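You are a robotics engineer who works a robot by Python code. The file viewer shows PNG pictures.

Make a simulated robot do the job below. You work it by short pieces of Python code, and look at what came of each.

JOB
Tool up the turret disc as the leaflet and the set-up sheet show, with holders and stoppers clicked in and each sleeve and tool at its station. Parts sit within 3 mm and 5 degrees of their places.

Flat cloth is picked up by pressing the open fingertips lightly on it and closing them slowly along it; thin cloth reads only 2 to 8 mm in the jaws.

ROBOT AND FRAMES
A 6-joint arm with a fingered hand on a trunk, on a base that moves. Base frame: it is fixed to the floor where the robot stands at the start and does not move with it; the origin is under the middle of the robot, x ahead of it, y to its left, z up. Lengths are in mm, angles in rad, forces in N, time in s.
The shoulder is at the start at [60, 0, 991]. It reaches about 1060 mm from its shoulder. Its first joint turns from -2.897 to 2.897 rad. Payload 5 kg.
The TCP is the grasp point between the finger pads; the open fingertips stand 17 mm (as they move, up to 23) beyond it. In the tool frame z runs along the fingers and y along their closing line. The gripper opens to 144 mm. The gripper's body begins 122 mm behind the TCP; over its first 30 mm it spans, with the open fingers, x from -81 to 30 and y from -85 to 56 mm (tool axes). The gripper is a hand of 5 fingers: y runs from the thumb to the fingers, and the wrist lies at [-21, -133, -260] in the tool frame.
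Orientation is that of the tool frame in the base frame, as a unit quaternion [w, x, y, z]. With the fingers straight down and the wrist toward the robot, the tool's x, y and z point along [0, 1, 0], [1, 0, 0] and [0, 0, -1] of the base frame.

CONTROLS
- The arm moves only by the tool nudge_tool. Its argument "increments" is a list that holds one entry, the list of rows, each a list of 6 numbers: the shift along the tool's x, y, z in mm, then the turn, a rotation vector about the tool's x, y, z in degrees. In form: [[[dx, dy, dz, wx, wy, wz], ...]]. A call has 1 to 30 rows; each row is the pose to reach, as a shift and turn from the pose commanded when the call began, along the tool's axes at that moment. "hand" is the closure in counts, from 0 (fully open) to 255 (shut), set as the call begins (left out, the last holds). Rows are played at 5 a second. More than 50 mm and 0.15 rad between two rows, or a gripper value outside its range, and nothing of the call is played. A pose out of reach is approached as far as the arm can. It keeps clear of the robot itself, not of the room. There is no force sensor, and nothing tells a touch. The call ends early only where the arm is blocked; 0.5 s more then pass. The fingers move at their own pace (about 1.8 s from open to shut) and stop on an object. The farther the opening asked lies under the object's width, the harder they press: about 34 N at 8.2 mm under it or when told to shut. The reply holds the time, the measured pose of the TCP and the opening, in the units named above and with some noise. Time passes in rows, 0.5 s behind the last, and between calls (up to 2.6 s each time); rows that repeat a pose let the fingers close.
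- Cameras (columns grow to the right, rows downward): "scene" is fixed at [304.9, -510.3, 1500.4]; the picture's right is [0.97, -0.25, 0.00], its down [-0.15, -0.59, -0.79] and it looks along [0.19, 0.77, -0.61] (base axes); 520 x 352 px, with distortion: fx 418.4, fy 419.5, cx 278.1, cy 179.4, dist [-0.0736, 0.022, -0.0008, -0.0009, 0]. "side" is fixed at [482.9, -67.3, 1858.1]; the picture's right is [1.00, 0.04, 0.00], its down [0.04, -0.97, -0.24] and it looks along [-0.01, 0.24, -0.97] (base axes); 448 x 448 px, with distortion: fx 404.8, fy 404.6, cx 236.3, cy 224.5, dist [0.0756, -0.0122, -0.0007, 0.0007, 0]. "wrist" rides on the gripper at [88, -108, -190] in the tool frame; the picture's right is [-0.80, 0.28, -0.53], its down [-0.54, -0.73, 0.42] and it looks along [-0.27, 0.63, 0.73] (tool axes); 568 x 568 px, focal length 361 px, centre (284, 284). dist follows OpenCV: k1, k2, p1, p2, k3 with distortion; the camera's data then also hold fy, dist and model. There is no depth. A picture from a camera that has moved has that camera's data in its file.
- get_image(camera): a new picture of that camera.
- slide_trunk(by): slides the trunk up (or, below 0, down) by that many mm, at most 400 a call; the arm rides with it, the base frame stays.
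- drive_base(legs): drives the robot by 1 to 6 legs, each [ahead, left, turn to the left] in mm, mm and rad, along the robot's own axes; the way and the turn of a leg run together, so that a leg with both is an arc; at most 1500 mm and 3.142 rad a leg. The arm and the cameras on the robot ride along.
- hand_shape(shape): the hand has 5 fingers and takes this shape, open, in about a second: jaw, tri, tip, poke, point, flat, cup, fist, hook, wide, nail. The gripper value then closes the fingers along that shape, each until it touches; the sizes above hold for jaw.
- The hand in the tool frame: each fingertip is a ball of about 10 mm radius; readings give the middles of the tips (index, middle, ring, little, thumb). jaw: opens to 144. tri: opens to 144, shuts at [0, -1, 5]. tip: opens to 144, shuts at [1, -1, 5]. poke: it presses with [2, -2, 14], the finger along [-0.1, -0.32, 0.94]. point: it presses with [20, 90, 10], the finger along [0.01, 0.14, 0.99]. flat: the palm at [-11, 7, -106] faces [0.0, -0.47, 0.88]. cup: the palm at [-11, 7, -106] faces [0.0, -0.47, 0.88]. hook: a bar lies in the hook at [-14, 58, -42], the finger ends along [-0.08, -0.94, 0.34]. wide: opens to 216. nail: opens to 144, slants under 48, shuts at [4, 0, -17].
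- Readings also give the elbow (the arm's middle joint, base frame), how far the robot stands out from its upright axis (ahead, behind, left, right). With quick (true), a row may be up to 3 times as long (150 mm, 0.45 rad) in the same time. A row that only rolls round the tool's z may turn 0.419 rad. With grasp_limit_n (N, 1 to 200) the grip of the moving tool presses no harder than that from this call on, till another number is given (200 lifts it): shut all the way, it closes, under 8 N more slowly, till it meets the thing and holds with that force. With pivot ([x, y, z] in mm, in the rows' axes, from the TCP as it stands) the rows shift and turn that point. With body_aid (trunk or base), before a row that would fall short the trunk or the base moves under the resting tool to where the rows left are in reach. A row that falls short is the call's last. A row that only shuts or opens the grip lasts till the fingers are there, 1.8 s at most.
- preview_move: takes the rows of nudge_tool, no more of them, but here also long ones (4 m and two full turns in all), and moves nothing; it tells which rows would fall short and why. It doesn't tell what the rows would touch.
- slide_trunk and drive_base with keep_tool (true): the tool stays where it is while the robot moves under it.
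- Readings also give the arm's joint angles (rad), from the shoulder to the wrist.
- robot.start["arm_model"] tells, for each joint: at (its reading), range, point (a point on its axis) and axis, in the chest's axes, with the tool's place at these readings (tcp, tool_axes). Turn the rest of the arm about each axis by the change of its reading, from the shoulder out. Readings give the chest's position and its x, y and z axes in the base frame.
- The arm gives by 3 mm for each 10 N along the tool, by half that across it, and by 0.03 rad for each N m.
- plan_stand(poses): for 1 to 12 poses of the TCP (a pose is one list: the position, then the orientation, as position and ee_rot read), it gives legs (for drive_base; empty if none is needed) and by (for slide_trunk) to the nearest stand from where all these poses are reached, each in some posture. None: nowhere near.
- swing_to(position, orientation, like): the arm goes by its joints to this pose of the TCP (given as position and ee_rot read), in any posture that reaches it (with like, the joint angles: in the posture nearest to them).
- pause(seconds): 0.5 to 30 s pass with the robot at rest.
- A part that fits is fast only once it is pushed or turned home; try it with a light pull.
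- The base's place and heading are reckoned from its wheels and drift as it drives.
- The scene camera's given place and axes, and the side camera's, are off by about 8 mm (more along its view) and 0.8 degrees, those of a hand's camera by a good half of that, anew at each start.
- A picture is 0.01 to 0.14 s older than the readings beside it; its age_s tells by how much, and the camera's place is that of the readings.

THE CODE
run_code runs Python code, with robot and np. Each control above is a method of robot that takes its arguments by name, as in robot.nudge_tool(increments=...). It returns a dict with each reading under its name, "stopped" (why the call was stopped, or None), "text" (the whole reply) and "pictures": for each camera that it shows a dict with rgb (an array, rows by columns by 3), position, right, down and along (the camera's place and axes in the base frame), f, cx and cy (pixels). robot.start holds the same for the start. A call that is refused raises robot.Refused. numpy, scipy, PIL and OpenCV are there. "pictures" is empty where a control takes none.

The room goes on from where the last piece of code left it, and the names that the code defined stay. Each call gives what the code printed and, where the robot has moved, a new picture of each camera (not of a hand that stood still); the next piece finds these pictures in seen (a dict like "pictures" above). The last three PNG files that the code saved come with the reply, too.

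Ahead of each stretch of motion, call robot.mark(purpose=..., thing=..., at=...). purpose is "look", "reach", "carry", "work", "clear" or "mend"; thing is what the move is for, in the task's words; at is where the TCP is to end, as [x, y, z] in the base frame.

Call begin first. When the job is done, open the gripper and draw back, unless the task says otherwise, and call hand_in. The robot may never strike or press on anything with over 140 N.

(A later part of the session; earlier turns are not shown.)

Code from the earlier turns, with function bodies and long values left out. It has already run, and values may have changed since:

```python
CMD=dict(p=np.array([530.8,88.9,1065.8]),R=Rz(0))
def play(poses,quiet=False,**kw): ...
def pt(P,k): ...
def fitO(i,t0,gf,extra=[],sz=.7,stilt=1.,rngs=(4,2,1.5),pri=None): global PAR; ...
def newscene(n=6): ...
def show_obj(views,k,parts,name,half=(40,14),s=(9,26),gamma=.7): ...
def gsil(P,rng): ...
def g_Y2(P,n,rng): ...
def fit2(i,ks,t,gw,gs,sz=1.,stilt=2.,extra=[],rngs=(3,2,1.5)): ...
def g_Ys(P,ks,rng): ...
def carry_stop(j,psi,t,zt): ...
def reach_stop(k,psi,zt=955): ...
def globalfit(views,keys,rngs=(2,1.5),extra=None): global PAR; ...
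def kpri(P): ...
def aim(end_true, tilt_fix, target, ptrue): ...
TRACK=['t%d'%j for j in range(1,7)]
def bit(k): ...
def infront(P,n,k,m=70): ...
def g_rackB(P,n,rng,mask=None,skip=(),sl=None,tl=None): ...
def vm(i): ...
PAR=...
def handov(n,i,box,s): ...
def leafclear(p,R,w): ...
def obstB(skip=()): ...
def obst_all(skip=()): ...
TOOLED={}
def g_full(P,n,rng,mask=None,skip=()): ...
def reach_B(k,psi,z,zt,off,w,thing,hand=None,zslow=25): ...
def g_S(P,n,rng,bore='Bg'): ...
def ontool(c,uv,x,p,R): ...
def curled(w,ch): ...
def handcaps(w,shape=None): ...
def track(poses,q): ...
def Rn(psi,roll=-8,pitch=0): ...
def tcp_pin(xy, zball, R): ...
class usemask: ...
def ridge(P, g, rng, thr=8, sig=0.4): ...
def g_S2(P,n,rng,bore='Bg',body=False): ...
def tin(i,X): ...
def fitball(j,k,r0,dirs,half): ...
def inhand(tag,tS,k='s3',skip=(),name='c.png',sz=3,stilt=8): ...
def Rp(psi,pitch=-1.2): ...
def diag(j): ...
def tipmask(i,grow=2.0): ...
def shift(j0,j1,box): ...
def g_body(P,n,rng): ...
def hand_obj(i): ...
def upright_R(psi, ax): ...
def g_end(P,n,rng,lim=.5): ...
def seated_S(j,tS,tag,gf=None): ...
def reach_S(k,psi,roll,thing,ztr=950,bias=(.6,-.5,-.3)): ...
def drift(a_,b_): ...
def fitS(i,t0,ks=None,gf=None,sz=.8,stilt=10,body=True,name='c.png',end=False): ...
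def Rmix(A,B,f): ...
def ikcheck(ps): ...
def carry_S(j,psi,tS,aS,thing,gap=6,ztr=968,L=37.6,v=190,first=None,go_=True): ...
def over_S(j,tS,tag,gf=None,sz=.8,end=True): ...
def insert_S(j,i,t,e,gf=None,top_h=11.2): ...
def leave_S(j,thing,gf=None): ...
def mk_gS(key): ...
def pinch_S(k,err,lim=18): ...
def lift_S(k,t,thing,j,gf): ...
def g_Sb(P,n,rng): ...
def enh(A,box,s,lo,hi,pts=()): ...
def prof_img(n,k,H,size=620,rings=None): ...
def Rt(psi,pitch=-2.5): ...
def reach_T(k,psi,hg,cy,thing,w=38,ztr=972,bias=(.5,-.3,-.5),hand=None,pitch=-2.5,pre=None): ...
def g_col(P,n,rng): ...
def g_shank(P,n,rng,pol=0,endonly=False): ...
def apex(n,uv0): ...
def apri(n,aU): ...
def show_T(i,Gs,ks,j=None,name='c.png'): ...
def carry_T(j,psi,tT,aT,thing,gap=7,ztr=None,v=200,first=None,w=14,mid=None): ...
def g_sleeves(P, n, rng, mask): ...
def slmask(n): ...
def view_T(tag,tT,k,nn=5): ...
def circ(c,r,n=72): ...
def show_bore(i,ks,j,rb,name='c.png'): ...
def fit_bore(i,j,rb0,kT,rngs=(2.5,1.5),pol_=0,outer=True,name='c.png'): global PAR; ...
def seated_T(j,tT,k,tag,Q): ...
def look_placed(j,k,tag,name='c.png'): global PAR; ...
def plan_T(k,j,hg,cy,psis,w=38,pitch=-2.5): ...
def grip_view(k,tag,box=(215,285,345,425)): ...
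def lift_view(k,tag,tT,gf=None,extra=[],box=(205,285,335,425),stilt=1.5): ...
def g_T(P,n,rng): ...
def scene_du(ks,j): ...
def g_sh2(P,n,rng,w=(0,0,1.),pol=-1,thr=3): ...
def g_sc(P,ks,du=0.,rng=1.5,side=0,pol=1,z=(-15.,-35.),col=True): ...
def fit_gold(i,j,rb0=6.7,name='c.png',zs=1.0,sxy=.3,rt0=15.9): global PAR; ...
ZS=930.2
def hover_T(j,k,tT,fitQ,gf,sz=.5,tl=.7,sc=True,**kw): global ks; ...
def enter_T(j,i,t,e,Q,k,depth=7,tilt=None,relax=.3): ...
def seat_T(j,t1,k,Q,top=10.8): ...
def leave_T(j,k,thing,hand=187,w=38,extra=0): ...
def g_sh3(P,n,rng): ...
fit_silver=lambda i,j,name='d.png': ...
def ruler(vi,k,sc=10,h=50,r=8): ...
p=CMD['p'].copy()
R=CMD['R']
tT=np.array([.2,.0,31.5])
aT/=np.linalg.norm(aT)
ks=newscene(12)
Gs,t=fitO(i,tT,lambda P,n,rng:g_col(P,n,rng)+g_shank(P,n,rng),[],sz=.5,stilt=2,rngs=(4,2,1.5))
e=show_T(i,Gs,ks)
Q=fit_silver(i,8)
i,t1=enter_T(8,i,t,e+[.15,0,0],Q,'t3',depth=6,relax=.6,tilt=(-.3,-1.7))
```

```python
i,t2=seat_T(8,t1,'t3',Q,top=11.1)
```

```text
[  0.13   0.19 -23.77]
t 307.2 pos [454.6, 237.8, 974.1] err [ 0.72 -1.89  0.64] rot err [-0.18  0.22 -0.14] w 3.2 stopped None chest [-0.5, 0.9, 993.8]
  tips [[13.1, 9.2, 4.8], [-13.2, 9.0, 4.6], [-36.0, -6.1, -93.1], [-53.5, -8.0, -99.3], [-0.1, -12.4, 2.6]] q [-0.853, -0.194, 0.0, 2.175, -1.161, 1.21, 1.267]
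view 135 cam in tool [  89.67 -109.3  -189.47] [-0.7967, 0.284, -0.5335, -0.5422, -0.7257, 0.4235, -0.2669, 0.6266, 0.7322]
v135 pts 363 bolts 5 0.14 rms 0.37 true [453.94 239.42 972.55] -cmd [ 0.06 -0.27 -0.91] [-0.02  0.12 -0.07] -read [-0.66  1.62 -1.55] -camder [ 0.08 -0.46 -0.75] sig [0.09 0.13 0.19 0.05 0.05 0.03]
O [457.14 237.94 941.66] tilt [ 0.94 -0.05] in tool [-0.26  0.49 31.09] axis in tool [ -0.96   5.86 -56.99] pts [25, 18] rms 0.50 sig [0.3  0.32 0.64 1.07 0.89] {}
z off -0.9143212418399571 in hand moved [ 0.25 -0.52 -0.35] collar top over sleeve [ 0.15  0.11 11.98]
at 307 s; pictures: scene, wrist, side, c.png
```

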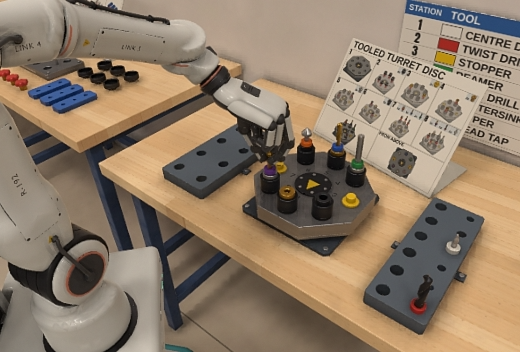

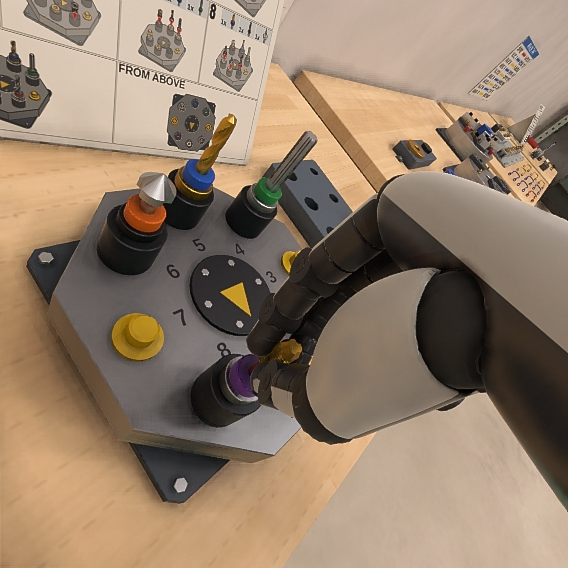

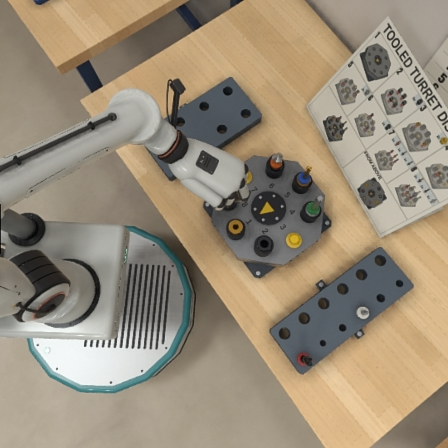

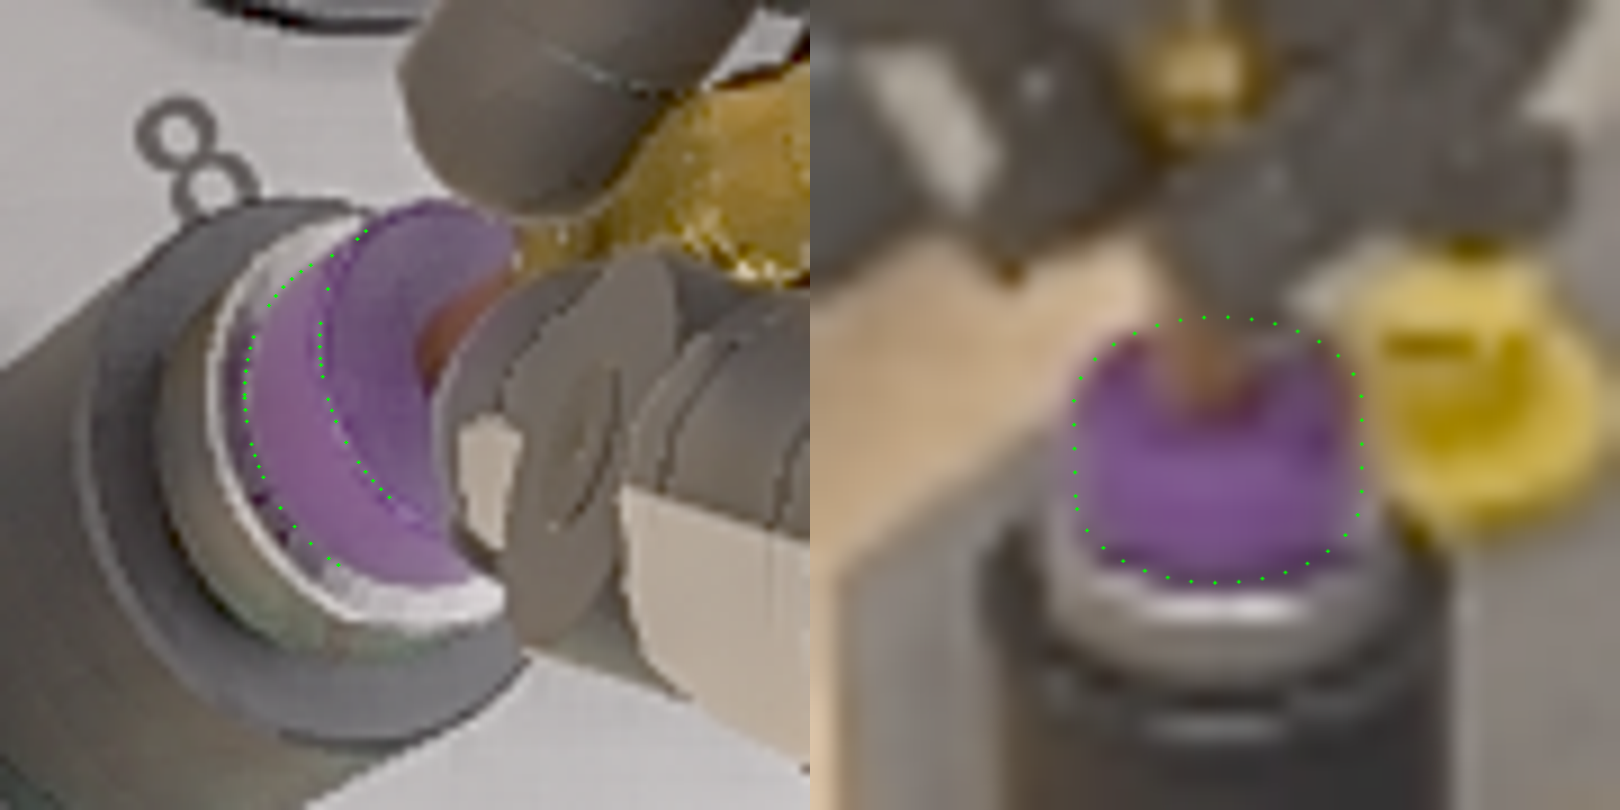

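```python
r=leave_T(8,'t3','tap (purple collar)')
i=look_placed(8,'t3','t3 placed')
plan_T('t1',2,22,1.5,(-40,-30,-20,-10,0,10),w=42)
TOOLED[2]='t1'; TRACK.remove('t1')
for w_ in (38,28):
    print('w',w_); plan_T('t4',1,13,1.5,(-70,-60,-50,-40,-30,-20,-10,0,5,10,15,20),w=w_)
del TOOLED[2]; TRACK.append('t1')
```

```text
clear (26.7, 'sl8') own (10.4, 'b')
t 309.4 pos [453.8, 238.9, 1016.9] err [-0.08 -0.79 -0.1 ] rot err [-0.18  0.22 -0.14] w 37.0 stopped None chest [-0.6, 0.9, 993.7]
  tips [[12.3, 29.7, 5.9], [-13.5, 29.2, 4.7], [-35.0, -10.3, -78.3], [-51.7, -12.4, -88.6], [0.5, -31.0, 5.3]] q [-0.853, -0.229, 0.0, 2.098, -1.148, 1.304, 1.145]
view 136 cam in tool [  88.23 -108.89 -189.32] [-0.7978, 0.2845, -0.5316, -0.5417, -0.7254, 0.4247, -0.2648, 0.6268, 0.7328]
v136 pts 409 bolts 6 0.16 rms 0.36 true [ 452.8   239.53 1015.81] -cmd [-1.08 -0.16 -1.19] [-0.08  0.22 -0.1 ] -read [-1.    0.63 -1.09] -camder [-0.39 -0.4   0.01] sig [0.12 0.18 0.21 0.06 0.05 0.04]
O [457.21 237.98 936.98] tilt [0.1  0.04] in tool [ 0.27 -2.93 78.91] axis in tool [ -0.23   5.58 -57.03] pts [21, 5] rms 0.65 sig [0.31 0.35 0.89 0.51 0.49] {}
collar top over holder [ 0.2   0.25 16.84]
-40 pick (141.8, 't4') place (31.3, 'sl1') leaf 295 ik (47.9, [0.11, 0.18, 0.0, 1.96, -0.93, 0.62, 1.01]) (86.6, [-0.51, -0.05, 0.0, 2.02, -1.1, 1.22, 1.23])
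-30 pick (135.0, 't4') place (30.6, 'sl1') leaf 290 ik (37.2, [0.16, 0.15, 0.0, 1.99, -0.72, 0.47, 0.73]) (76.8, [-0.47, -0.11, 0.0, 2.08, -1.03, 1.06, 1.11])
-20 pick (127.9, 't4') place (31.0, 'sl1') leaf 286 ik (30.1, [0.22, 0.15, 0.0, 2.0, -0.36, 0.37, 0.26]) (65.0, [-0.42, -0.16, 0.0, 2.13, -0.93, 0.89, 0.95])
-10 pick (119.6, 't4b') place (31.9, 'st2') leaf 282 ik (29.7, [0.27, 0.16, 0.0, 1.99, -2.85, -0.37, 2.97]) (53.6, [-0.36, -0.19, 0.0, 2.16, -0.77, 0.74, 0.72])
0 pick (112.1, 't4b') place (31.9, 'st2') leaf 280 ik (36.3, [0.33, 0.18, 0.0, 1.96, -2.47, -0.46, 2.48]) (44.2, [-0.3, -0.21, 0.0, 2.18, -0.53, 0.62, 0.39])
10 pick (106.6, 't4b') place (31.8, 'st2') leaf 279 ik (46.8, [0.37, 0.21, 0.0, 1.91, -2.26, -0.6, 2.2]) (39.6, [-0.22, -0.22, 0.0, 2.18, -0.21, 0.56, -0.05])
w 38
-70 pick (133.9, 'disc') place (7.4, 'bit8') leaf 335 ik (48.6, [-0.17, 0.7, 0.0, 0.96, -1.19, 1.66, 0.99]) (83.3, [-0.7, 0.02, 0.0, 1.79, -1.28, 1.95, 1.36])
-60 pick (130.5, 'disc') place (6.9, 'bit2') leaf 341 ik (56.2, [-0.15, 0.61, 0.0, 1.1, -1.1, 1.45, 0.96]) (88.1, [-0.71, -0.05, 0.0, 1.87, -1.24, 1.8, 1.31])
-50 pick (128.9, 'disc') place (-1.7, 'bit2') leaf 336 ik (61.1, [-0.13, 0.54, 0.0, 1.21, -1.01, 1.26, 0.88]) (91.6, [-0.7, -0.12, 0.0, 1.94, -1.2, 1.65, 1.24])
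-40 pick (129.2, 'disc') place (-5.1, 'bit2') leaf 331 ik (61.1, [-0.1, 0.55, 0.0, 1.45, -0.95, 0.88, 1.0]) (93.9, [-0.69, -0.19, 0.0, 2.01, -1.15, 1.5, 1.15])
-30 pick (131.3, 'disc') place (-2.0, 'bit2') leaf 325 ik (54.2, [-0.06, 0.52, 0.0, 1.5, -0.83, 0.72, 0.84]) (83.6, [-0.66, -0.21, 0.0, 2.2, -1.09, 1.18, 1.24])
-20 pick (135.2, 'disc') place (-9.6, 'bit2') leaf 321 ik (46.9, [-0.02, 0.49, 0.0, 1.54, -0.64, 0.59, 0.58]) (71.5, [-0.61, -0.27, 0.0, 2.25, -1.02, 1.02, 1.1])
-10 pick (140.6, 'disc') place (-6.8, 'bit2') leaf 318 ik (42.3, [0.02, 0.49, 0.0, 1.55, -0.36, 0.5, 0.2]) (59.4, [-0.55, -0.32, 0.0, 2.3, -0.91, 0.86, 0.92])
0 pick (147.5, 'disc') place (3.0, 'bit2') leaf 316 ik (42.2, [0.07, 0.49, 0.0, 1.54, -0.02, 0.49, -0.27]) (48.0, [-0.48, -0.36, 0.0, 2.33, -0.72, 0.71, 0.65])
5 pick (151.0, 'disc') place (8.6, 'bit2') leaf 315 ik (43.7, [0.09, 0.5, 0.0, 1.53, 0.13, 0.52, -0.5]) (43.1, [-0.44, -0.37, 0.0, 2.33, -0.59, 0.65, 0.48])
10 pick (154.4, 'disc') place (8.3, 'bit2') leaf 314 ik (46.3, [0.11, 0.52, 0.0, 1.51, 0.25, 0.56, -0.71]) (39.4, [-0.4, -0.37, 0.0, 2.34, -0.44, 0.6, 0.27])
15 pick (157.8, 'disc') place (6.7, 'bit2') leaf 314 ik (49.6, [0.13, 0.53, 0.0, 1.48, 0.34, 0.62, -0.9]) (37.1, [-0.35, -0.37, 0.0, 2.34, -0.27, 0.57, 0.03])
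20 pick (161.4, 'disc') place (1.2, 'bit2') leaf 312 ik (53.0, [0.15, 0.55, 0.0, 1.45, -2.39, -0.69, 2.43]) (36.7, [-0.31, -0.37, 0.0, 2.33, -0.09, 0.56, -0.22])
w 28
-70 pick (135.4, 'disc') place (10.4, 'bit8') leaf 335 ik (48.6, [-0.17, 0.7, 0.0, 0.96, -1.19, 1.66, 0.99]) (83.3, [-0.7, 0.02, 0.0, 1.79, -1.28, 1.95, 1.36])
-60 pick (132.1, 'disc') place (7.4, 'bit2') leaf 341 ik (56.2, [-0.15, 0.61, 0.0, 1.1, -1.1, 1.45, 0.96]) (88.1, [-0.71, -0.05, 0.0, 1.87, -1.24, 1.8, 1.31])
-50 pick (130.5, 'disc') place (-0.5, 'bit2') leaf 337 ik (61.1, [-0.13, 0.54, 0.0, 1.21, -1.01, 1.26, 0.88]) (91.6, [-0.7, -0.12, 0.0, 1.94, -1.2, 1.65, 1.24])
-40 pick (130.8, 'disc') place (-3.3, 'bit2') leaf 332 ik (61.1, [-0.1, 0.55, 0.0, 1.45, -0.95, 0.88, 1.0]) (93.9, [-0.69, -0.19, 0.0, 2.01, -1.15, 1.5, 1.15])
-30 pick (132.8, 'disc') place (-0.7, 'bit2') leaf 328 ik (54.2, [-0.06, 0.52, 0.0, 1.5, -0.83, 0.72, 0.84]) (83.6, [-0.66, -0.21, 0.0, 2.2, -1.09, 1.18, 1.24])
-20 pick (136.6, 'disc') place (-7.8, 'bit2') leaf 324 ik (46.9, [-0.02, 0.49, 0.0, 1.54, -0.64, 0.59, 0.58]) (71.5, [-0.61, -0.27, 0.0, 2.25, -1.02, 1.02, 1.1])
-10 pick (141.8, 'disc') place (-5.7, 'bit2') leaf 321 ik (42.3, [0.02, 0.49, 0.0, 1.55, -0.36, 0.5, 0.2]) (59.4, [-0.55, -0.32, 0.0, 2.3, -0.91, 0.86, 0.92])
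0 pick (148.4, 'disc') place (3.3, 'bit2') leaf 318 ik (42.2, [0.07, 0.49, 0.0, 1.54, -0.02, 0.49, -0.27]) (48.0, [-0.48, -0.36, 0.0, 2.33, -0.72, 0.71, 0.65])
5 pick (152.2, 'disc') place (8.7, 'bit2') leaf 317 ik (43.7, [0.09, 0.5, 0.0, 1.53, 0.13, 0.52, -0.5]) (43.1, [-0.44, -0.37, 0.0, 2.33, -0.59, 0.65, 0.48])
10 pick (156.1, 'disc') place (8.3, 'bit2') leaf 316 ik (46.3, [0.11, 0.52, 0.0, 1.51, 0.25, 0.56, -0.71]) (39.4, [-0.4, -0.37, 0.0, 2.34, -0.44, 0.6, 0.27])
15 pick (159.6, 'disc') place (6.7, 'bit2') leaf 316 ik (49.6, [0.13, 0.53, 0.0, 1.48, 0.34, 0.62, -0.9]) (37.1, [-0.35, -0.37, 0.0, 2.34, -0.27, 0.57, 0.03])
20 pick (162.9, 'disc') place (1.2, 'bit2') leaf 314 ik (53.0, [0.15, 0.55, 0.0, 1.45, -2.39, -0.69, 2.43]) (36.7, [-0.31, -0.37, 0.0, 2.33, -0.09, 0.56, -0.22])
at 309 s; pictures: scene, wrist, side, c.png
```

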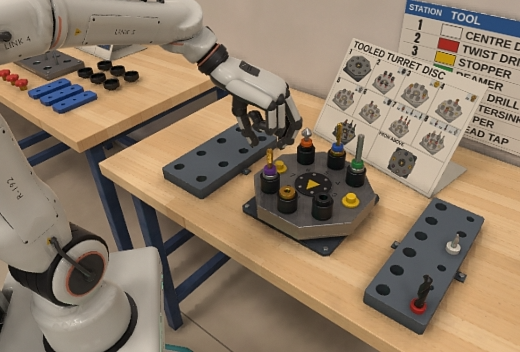

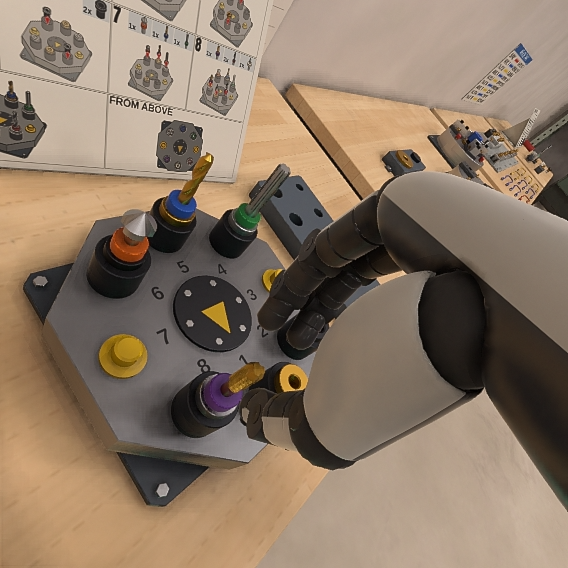

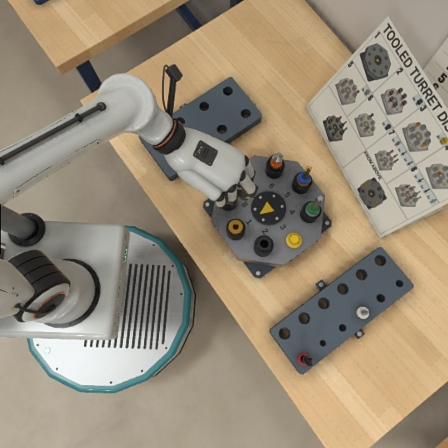

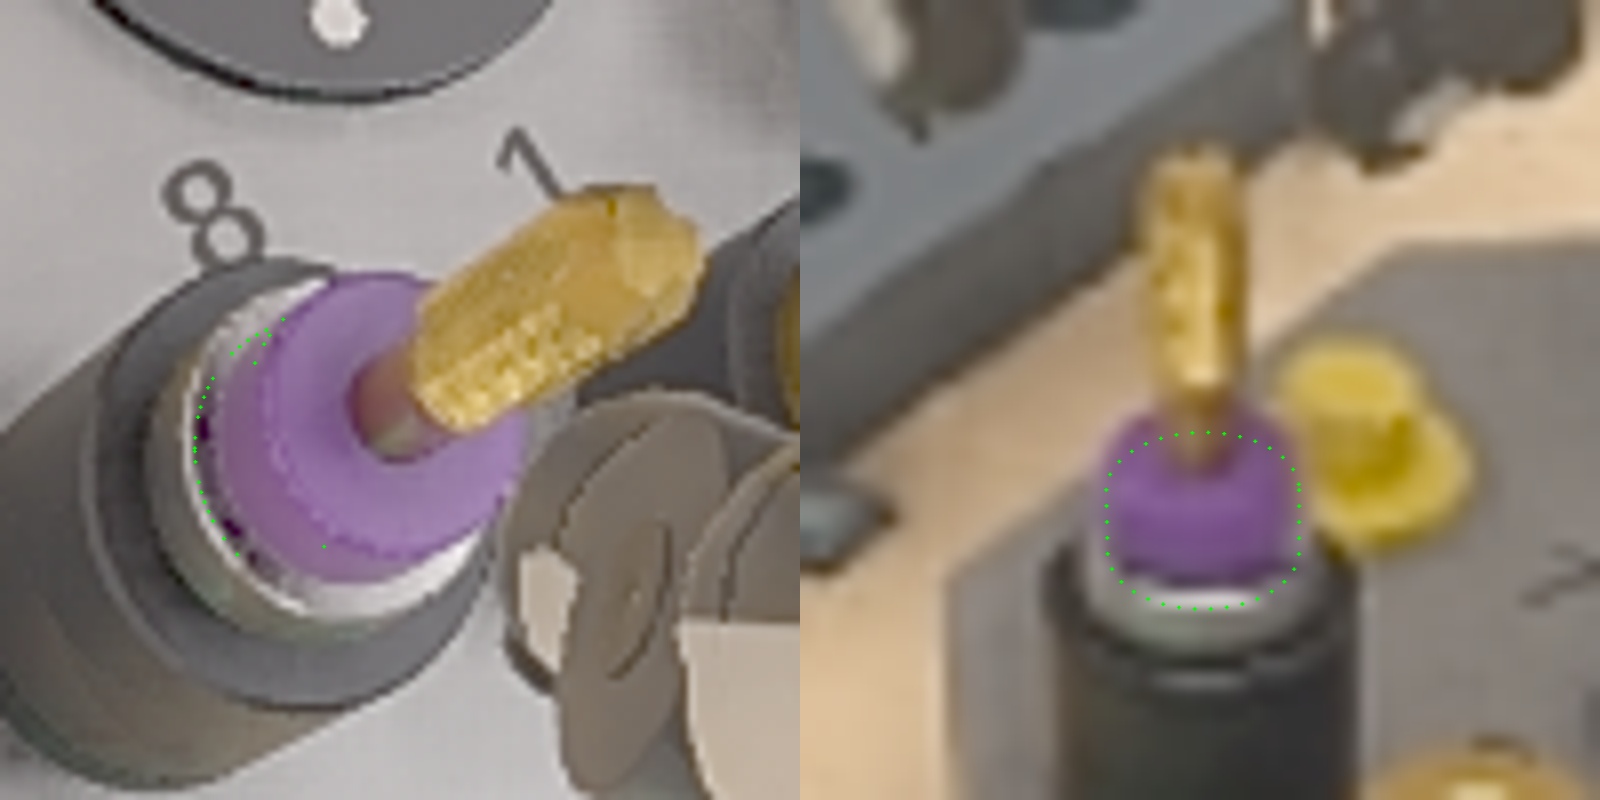

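```python
a=CMD['p']; R0=CMD['R']
i,err=reach_T('t1',-22,22,2.0,'twist drill (red collar)',w=38,ztr=985,bias=(.3,-1.3,-.8),pre=[(a+[20,-38,-2],Rmix(R0,Rt(-22),.15))])
```

```text
rows 15 clear (10.1, 'bit8') own (9.2, 't1b') leaf 327.9 ((31.2, [0.2, 0.14, 0.0, 2.0, -0.45, 0.39, 0.38]), 0.13)
t 313.4 pos [647.8, -125.4, 891.9] err [ 0.22  1.09 -0.98] rot err [-0.17  0.06  0.14] w 37.0 stopped None chest [1.5, -0.8, 991.9]
  tips [[12.3, 29.7, 5.9], [-13.5, 29.2, 4.7], [-35.0, -10.3, -78.3], [-51.7, -12.4, -88.6], [0.5, -31.0, 5.3]] q [0.204, 0.143, 0.0, 2.002, -0.45, 0.387, 0.372]
view 137 cam in tool [  88.11 -108.05 -190.29] [-0.7956, 0.2855, -0.5344, -0.5436, -0.7259, 0.4214, -0.2676, 0.6257, 0.7327]
v137 pts 129 bolts 0 0.00 rms 0.26 true [ 648.58 -127.11  891.63] -cmd [ 0.99 -0.62 -1.24] [-0.24 -0.1   0.28] -read [ 0.78 -1.71 -0.27] -camder [ 1.24 -1.8  -0.39] sig [0.16 0.2  0.26 0.11 0.1  0.06]
to go [-0.7  -0.67  0.43] t1 in tool [-0.81  0.58 26.33]
at 313 s; pictures: scene, wrist, side, c.png
```

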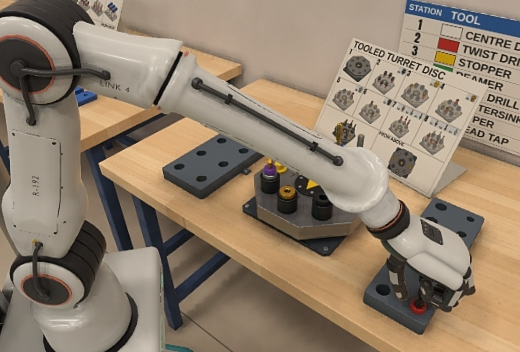

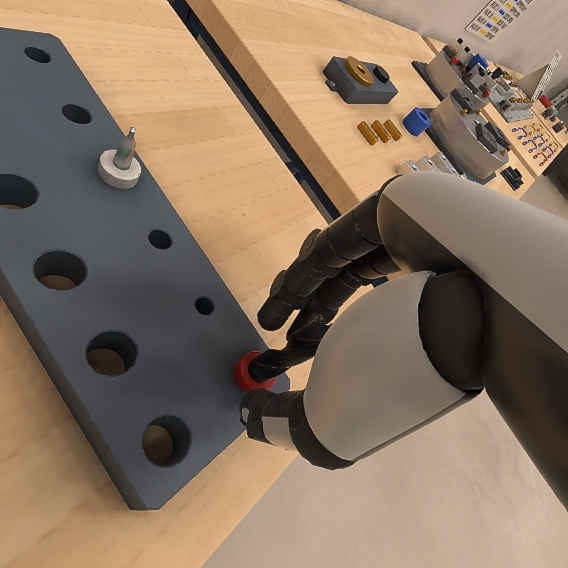

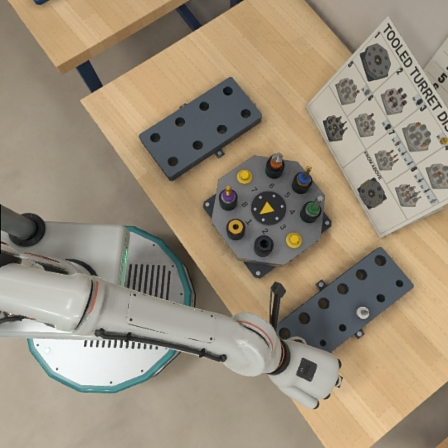

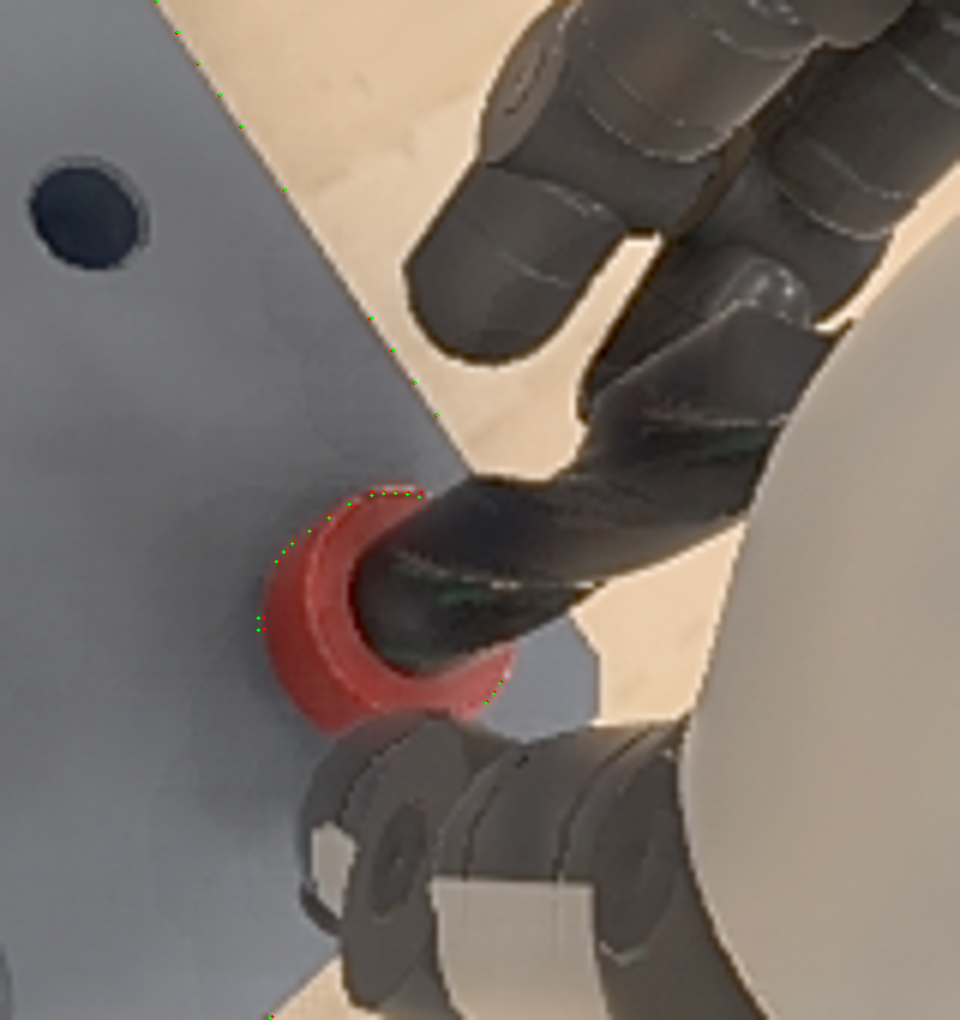

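```python
p=CMD['p']+[-.3,-.4,0]; R=CMD['R']
r=play([(p,R)]*5,hand=255,grasp_limit_n=14)
i,tT=grip_view('t1','t1 gripped')
```

```text
t 315.9 pos [647.3, -125.8, 891.7] err [ 0.02  1.09 -1.18] rot err [-0.07  0.12  0.24] w 7.9 stopped None chest [1.6, -0.8, 991.9]
  tips [[11.6, 11.6, 6.4], [-13.2, 13.0, 5.2], [-35.0, -7.7, -91.9], [-51.6, -8.0, -99.5], [-0.5, -15.3, 3.4]] q [0.206, 0.141, 0.0, 2.004, -0.447, 0.386, 0.368]
view 138 cam in tool [  88.55 -108.13 -190.  ] [-0.7952, 0.2837, -0.5358, -0.5431, -0.7262, 0.4216, -0.2695, 0.6263, 0.7315]
v138 pts 115 bolts 0 0.00 rms 0.19 true [ 648.29 -127.54  891.54] -cmd [ 1.   -0.65 -1.34] [-0.19 -0.01  0.32] -read [ 0.99 -1.74 -0.16] -camder [ 1.42 -1.83 -0.26] sig [0.17 0.2  0.26 0.1  0.1  0.06]
O [ 650.01 -129.03  865.5 ] tilt [ 0.5  -0.42] in tool [-0.67  0.97 26.11] axis in tool [ -0.8    2.37 -57.25] pts [29, 21] rms 0.38 sig [0.3  0.36 0.71 0.77 0.82] {}
rack place in tool [-0.31  0.75 26.23]
at 316 s; pictures: scene, wrist, side, c.png
```

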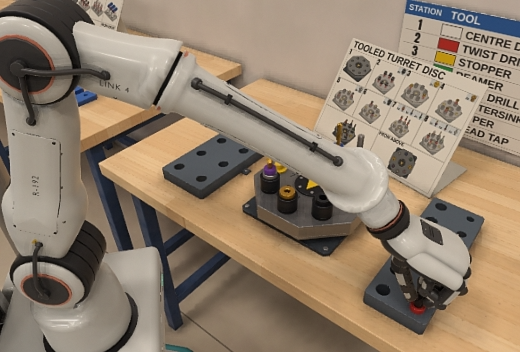

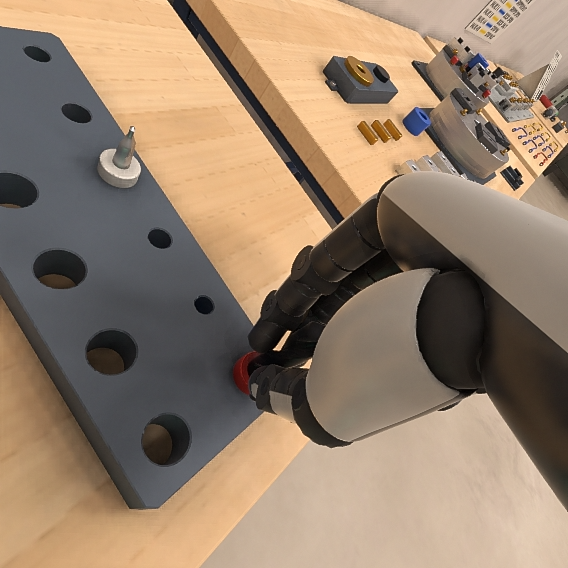

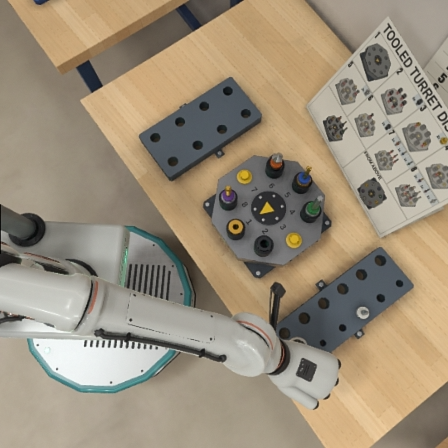

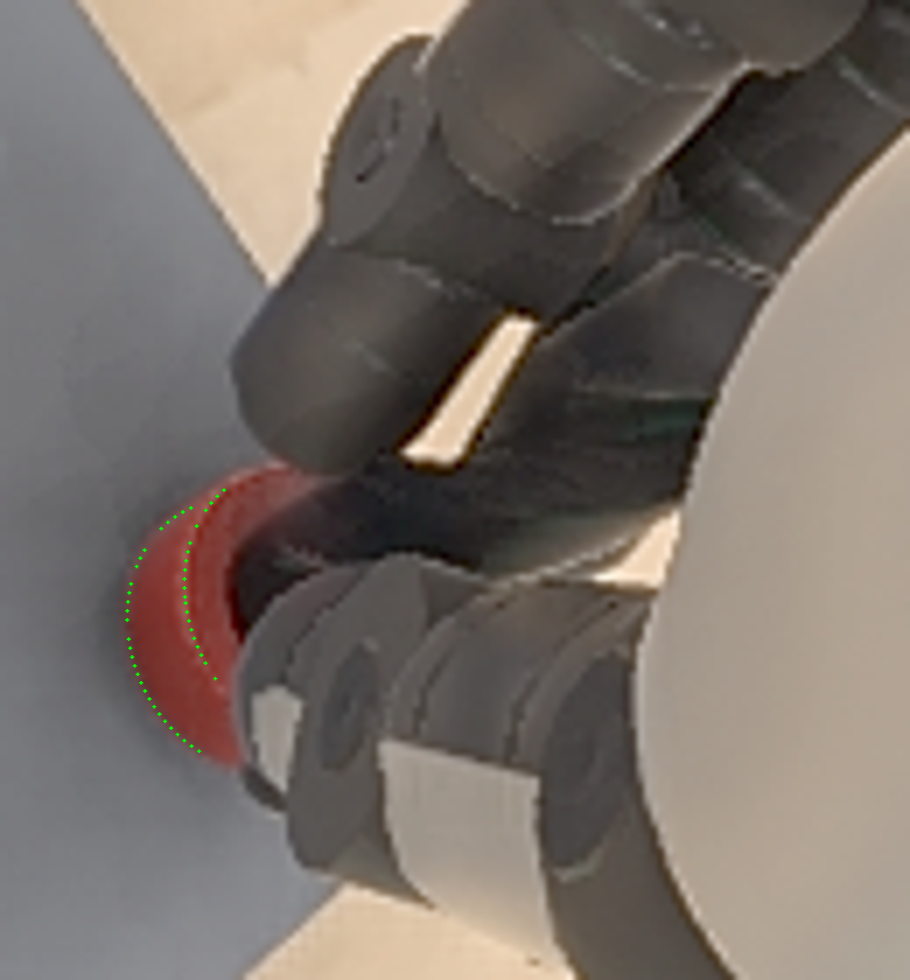

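```python
TRACK.remove('t1'); PAR['Ts']=9.0; PAR['Tl']=-41.5
tT=np.array([-.5,.9,26.2]); aT=np.array([-.6,4.3,-57.2]); aT/=np.linalg.norm(aT)
r=carry_T(2,-22,tT,aT,'twist drill (red collar)',gap=6.5,v=170,w=8,ztr=1014,first=lambda a,R0,R:[(a+[0,0,36],R0,70),(np.r_[a[:2],1014],R0,140)])
i=view_T('t1 over K2',tT,'t1'); ks=newscene(12)
Gs,t=fitO(i,tT,lambda P,n,rng:g_col(P,n,rng)+g_shank(P,n,rng,-1),[],sz=.5,stilt=2,rngs=(4,2,1.5)); e=show_T(i,Gs,ks); print(e-np.r_[pt(PAR,'K2')[:2],ZS])
```

```text
rows 15 load (5.8, 'sl2') hand (56.2, 'sl2') leaf 314.5 ik ((32.6, [0.21, 0.13, 0.0, 1.99, -0.44, 0.41, 0.35]), 0.11)
t 319.5 pos [544.0, 127.2, 1004.3] err [-0.34 -0.01 -0.45] rot err [-0.11  0.16  0.14] w 7.2 stopped None chest [1.0, 0.5, 992.7]
  tips [[13.7, 11.5, 6.2], [-11.1, 14.2, 6.0], [-35.2, -6.7, -93.2], [-51.6, -8.0, -99.5], [0.1, -15.8, 4.0]] q [-0.463, -0.185, 0.0, 2.079, -0.986, 1.014, 0.941]
view 139 cam in tool [  88.69 -109.06 -188.96] [-0.7963, 0.2816, -0.5353, -0.5413, -0.7267, 0.423, -0.2699, 0.6266, 0.7311]
v139 pts 574 bolts 6 0.30 rms 0.30 true [ 543.7   128.1  1003.77] -cmd [-0.63  0.89 -0.98] [-0.14  0.05  0.05] -read [-0.3   0.9  -0.53] -camder [0.82 0.38 0.45] sig [0.07 0.09 0.12 0.04 0.03 0.02]
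O [546.05 126.46 977.69] tilt [ 0.1  -0.61] in tool [-0.3   0.82 26.23] axis in tool [ -1.08   3.78 -57.17] pts [30, 17, 32] rms 0.29 sig [0.27 0.28 0.49 0.31 0.36] {}
end [546.49 126.54 936.19]
[-0.51  1.31  5.99]
at 319 s; pictures: scene, wrist, side, c.png
```

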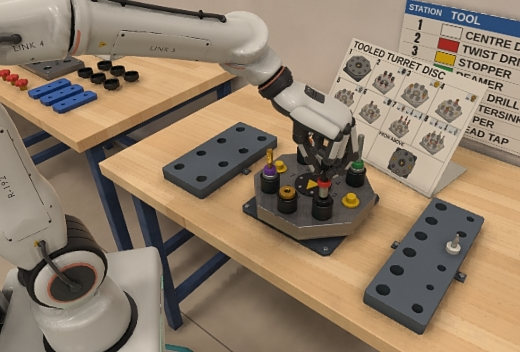

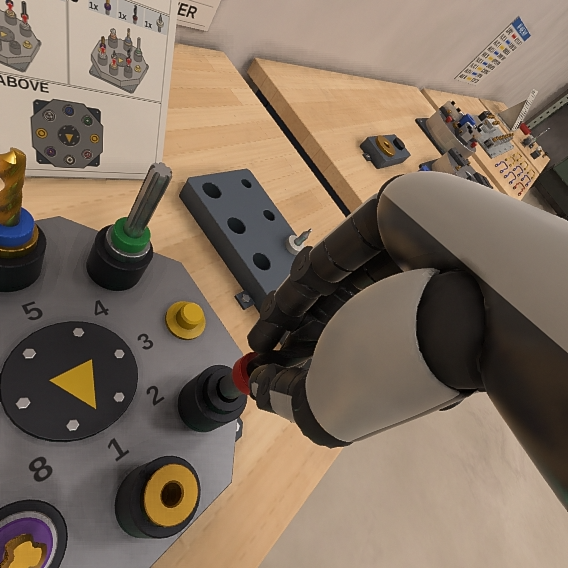

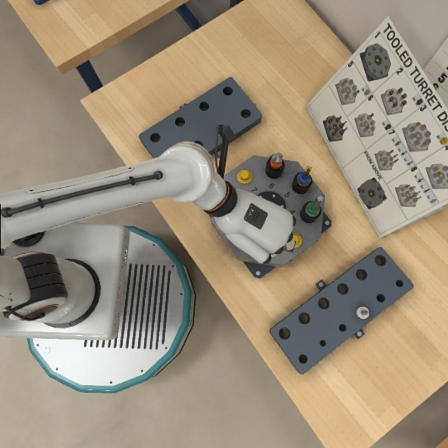

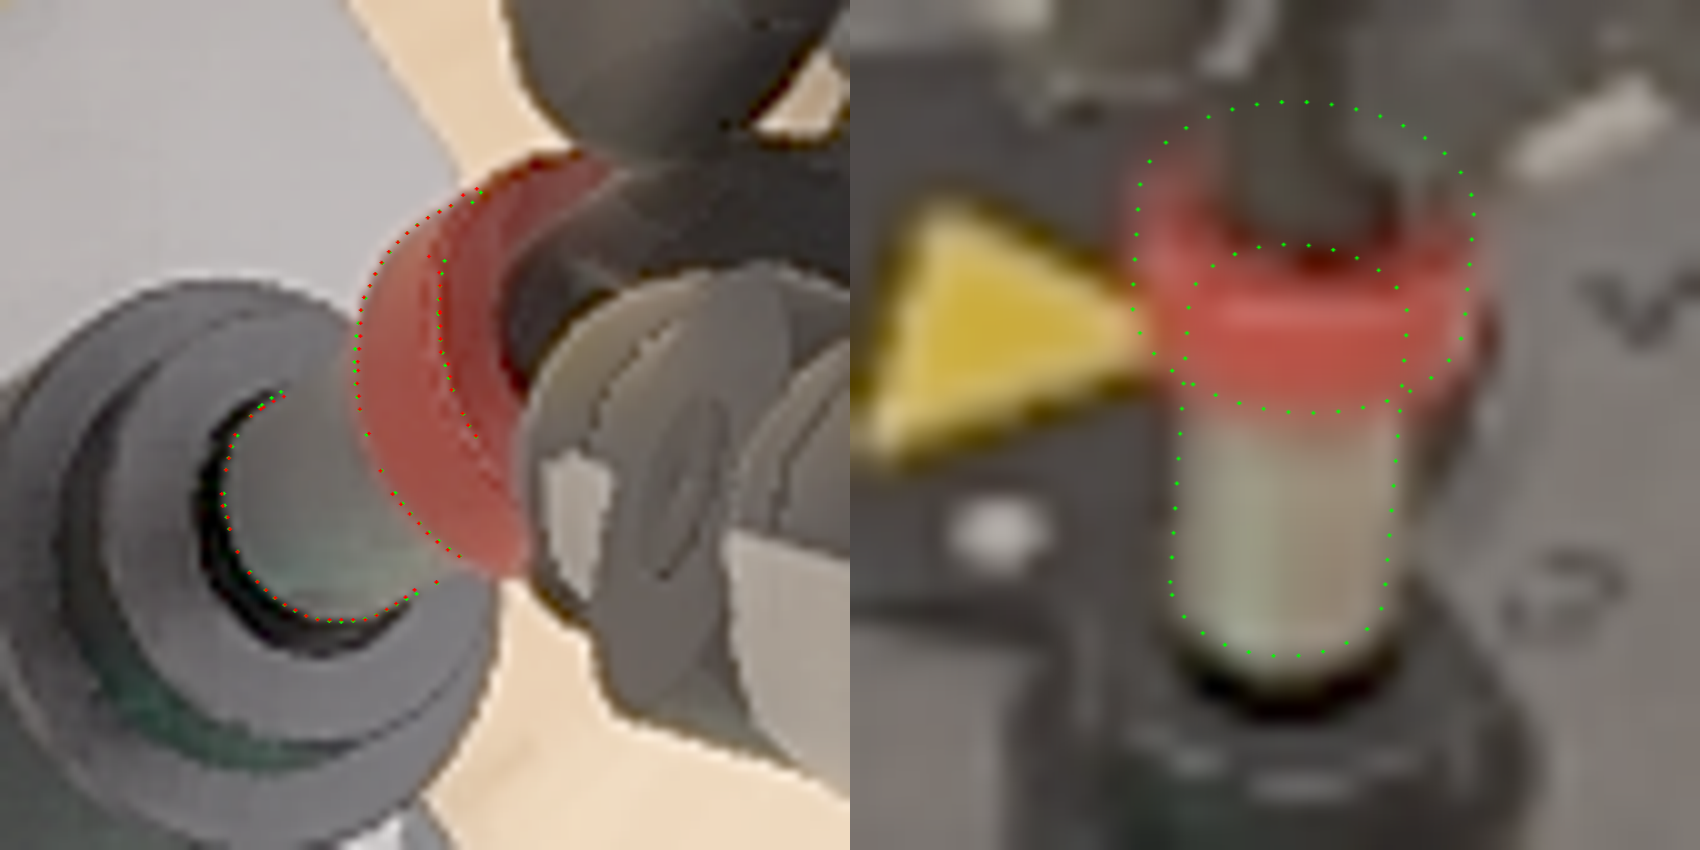

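```python
Q=fit_bore(i,2,10.3,'t1',name='d.png'); print(e-Q); assert np.abs(Q-np.r_[pt(PAR,'K2')[:2],ZS]).max()<.9
i,t1=enter_T(2,i,t,e+[.25,-.25,-.5],Q,'t1',depth=6,relax=.6,tilt=(0,.5))
```

```text
Q-K [-0.14 -0.25] rb 10.39 pts [37, 10, 22] sig {'Qx': np.float64(0.1476805504171202), 'Qy': np.float64(0.19623035575889866), 'Qb': np.float64(0.16241062232215697)}
[-0.37  1.57  5.99]
shift [ 0.33 -0.78 -3.46]
t 320.3 pos [544.2, 127.5, 991.7] err [-0.47  1.07 -1.59] rot err [-0.01  0.14 -0.03] w 7.2 stopped None chest [1.1, 0.6, 992.7]
  tips [[13.7, 11.5, 6.2], [-11.1, 14.2, 6.0], [-35.2, -6.7, -93.2], [-51.6, -8.0, -99.5], [0.1, -15.8, 4.0]] q [-0.454, -0.173, 0.0, 2.093, -0.979, 0.99, 0.953]
view 140 cam in tool [  87.62 -107.03 -189.74] [-0.7952, 0.2858, -0.5347, -0.5439, -0.7259, 0.4209, -0.2679, 0.6256, 0.7327]
v140 pts 559 bolts 6 0.34 rms 0.31 true [544.06 126.79 992.05] -cmd [-0.6   0.36 -1.24] [-0.07  0.17  0.03] -read [-0.14 -0.71  0.35] -camder [-0.39  0.11  0.68] sig [0.07 0.08 0.11 0.04 0.03 0.02]
O [545.91 125.83 965.93] tilt [0.02 0.  ] in tool [ 0.22  0.38 26.2 ] axis in tool [ -0.93   3.71 -57.17] pts [26] rms 0.32 sig [0.34 0.37 0.69 0.5  0.5 ] {}
z offsets -0.9789664041552442 -1.2404026348950765 in hand moved [ 0.52 -0.43 -0.03]
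at 320 s; pictures: scene, wrist, side, d.png, c.png
```

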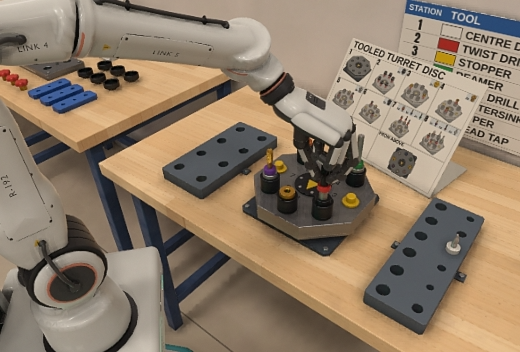

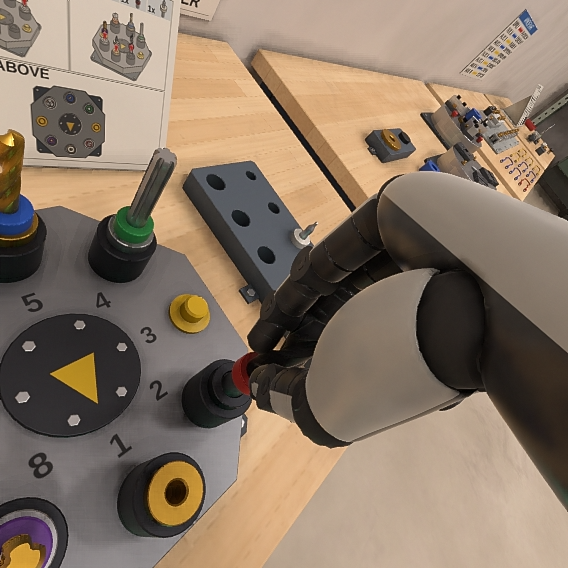

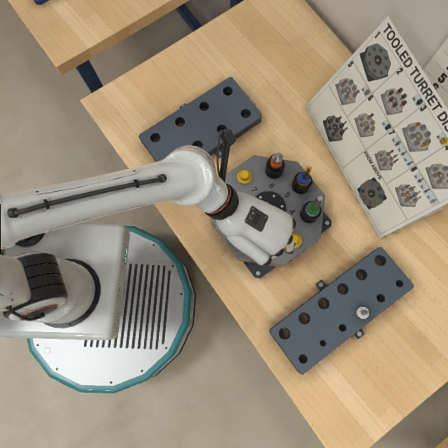

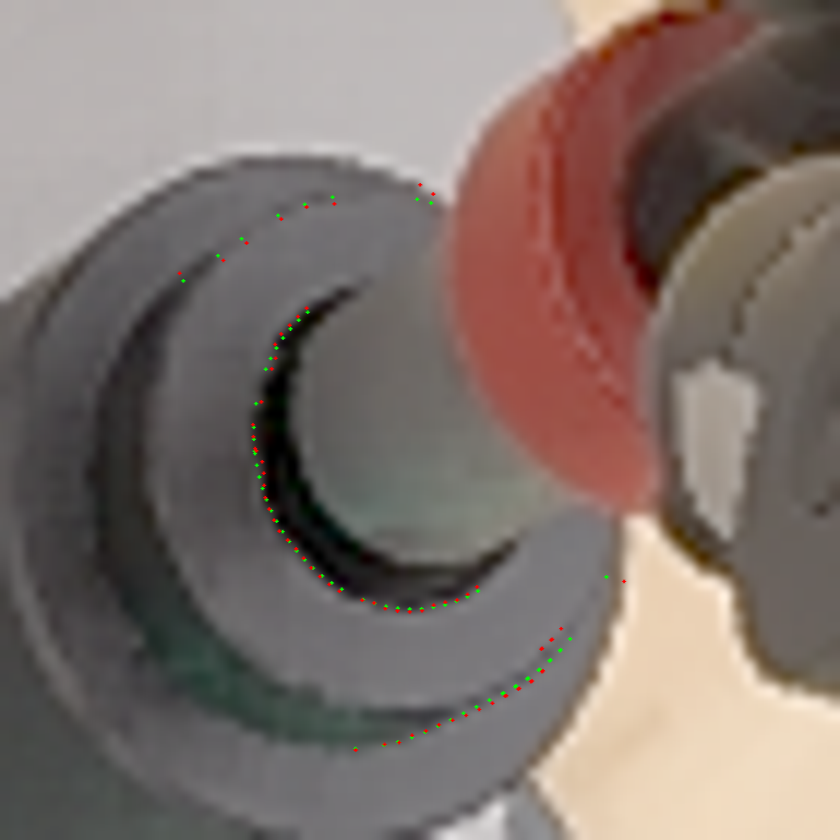

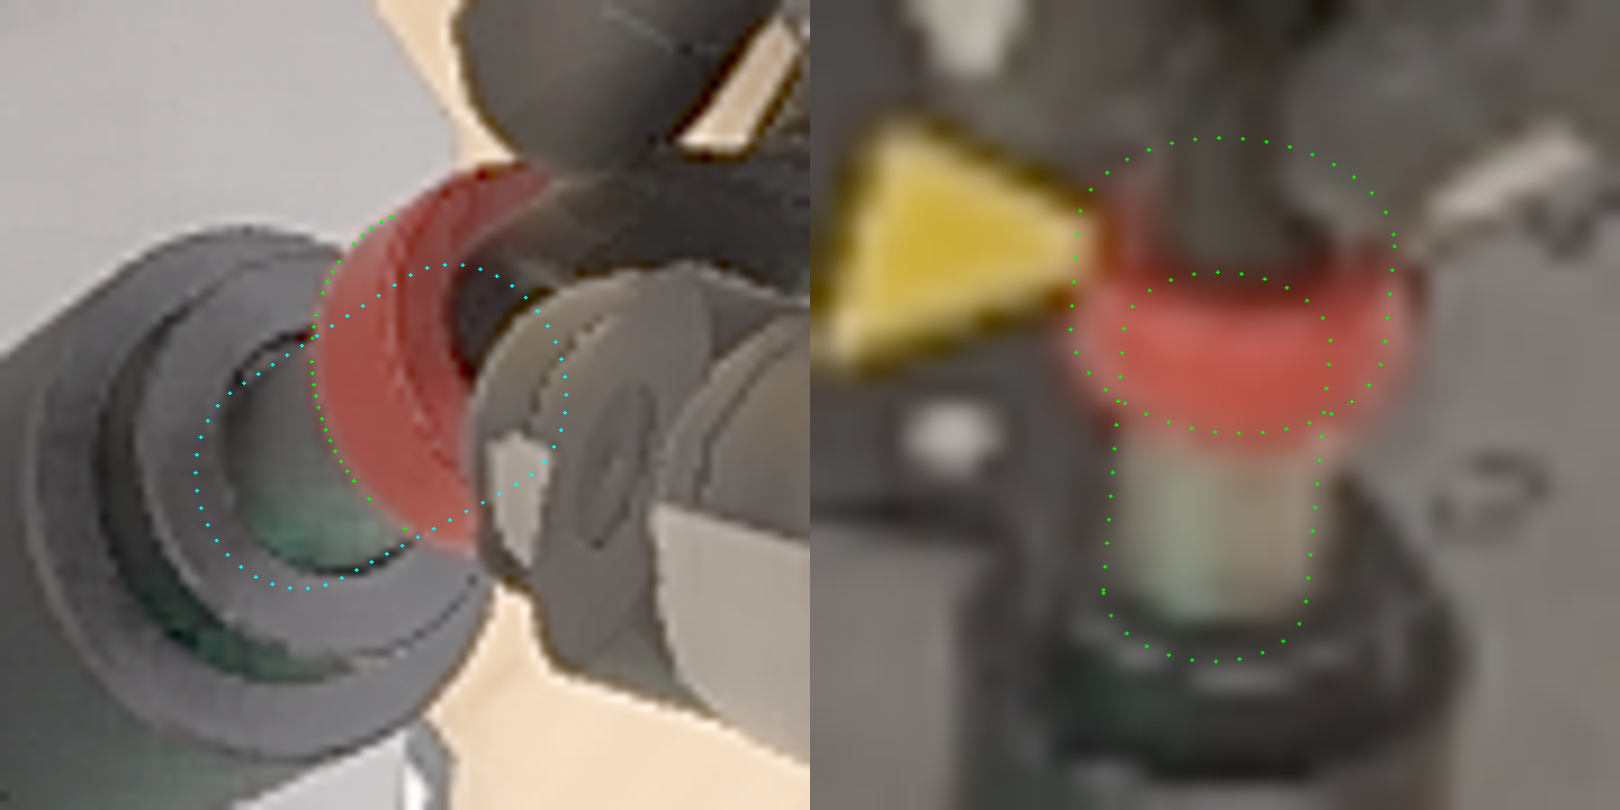

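```python
PAR['Ox']+=.4; PAR['Oy']-=.4; PAR['Oz']-=.7
i,t2=seat_T(2,t1,'t1',Q,top=11.0)
```

```text
[  0.38  -0.32 -24.03]
t 321.4 pos [544.6, 126.5, 970.3] err [-0.45  0.39  1.04] rot err [-0.01  0.14 -0.03] w 7.2 stopped None chest [1.0, 0.6, 992.8]
  tips [[13.7, 11.5, 6.2], [-11.1, 14.2, 6.0], [-35.2, -6.7, -93.2], [-51.6, -8.0, -99.5], [0.1, -15.8, 4.0]] q [-0.454, -0.152, 0.0, 2.133, -1.0, 0.935, 1.021]
view 141 cam in tool [  87.93 -107.95 -189.11] [-0.7962, 0.2849, -0.5338, -0.5434, -0.7248, 0.4236, -0.2662, 0.6273, 0.7319]
v141 pts 590 bolts 6 0.32 rms 0.34 true [544.76 126.65 969.51] -cmd [-0.29  0.54  0.25] [-0.05  0.08  0.1 ] -read [ 0.16  0.15 -0.79] -camder [0.03 0.16 0.16] sig [0.05 0.07 0.1  0.04 0.03 0.02]
O [546.84 125.14 942.63] tilt [ 2.74 -0.12] in tool [-0.23  0.72 26.99] axis in tool [ -3.44   4.68 -57.  ] pts [30, 21] rms 0.19 sig [0.26 0.34 0.66 1.17 0.9 ] {}
z off 0.2544014828121135 in hand moved [-0.44  0.33  0.8 ] collar top over sleeve [-0.02  0.17 12.43]
at 321 s; pictures: scene, wrist, side, c.png
```

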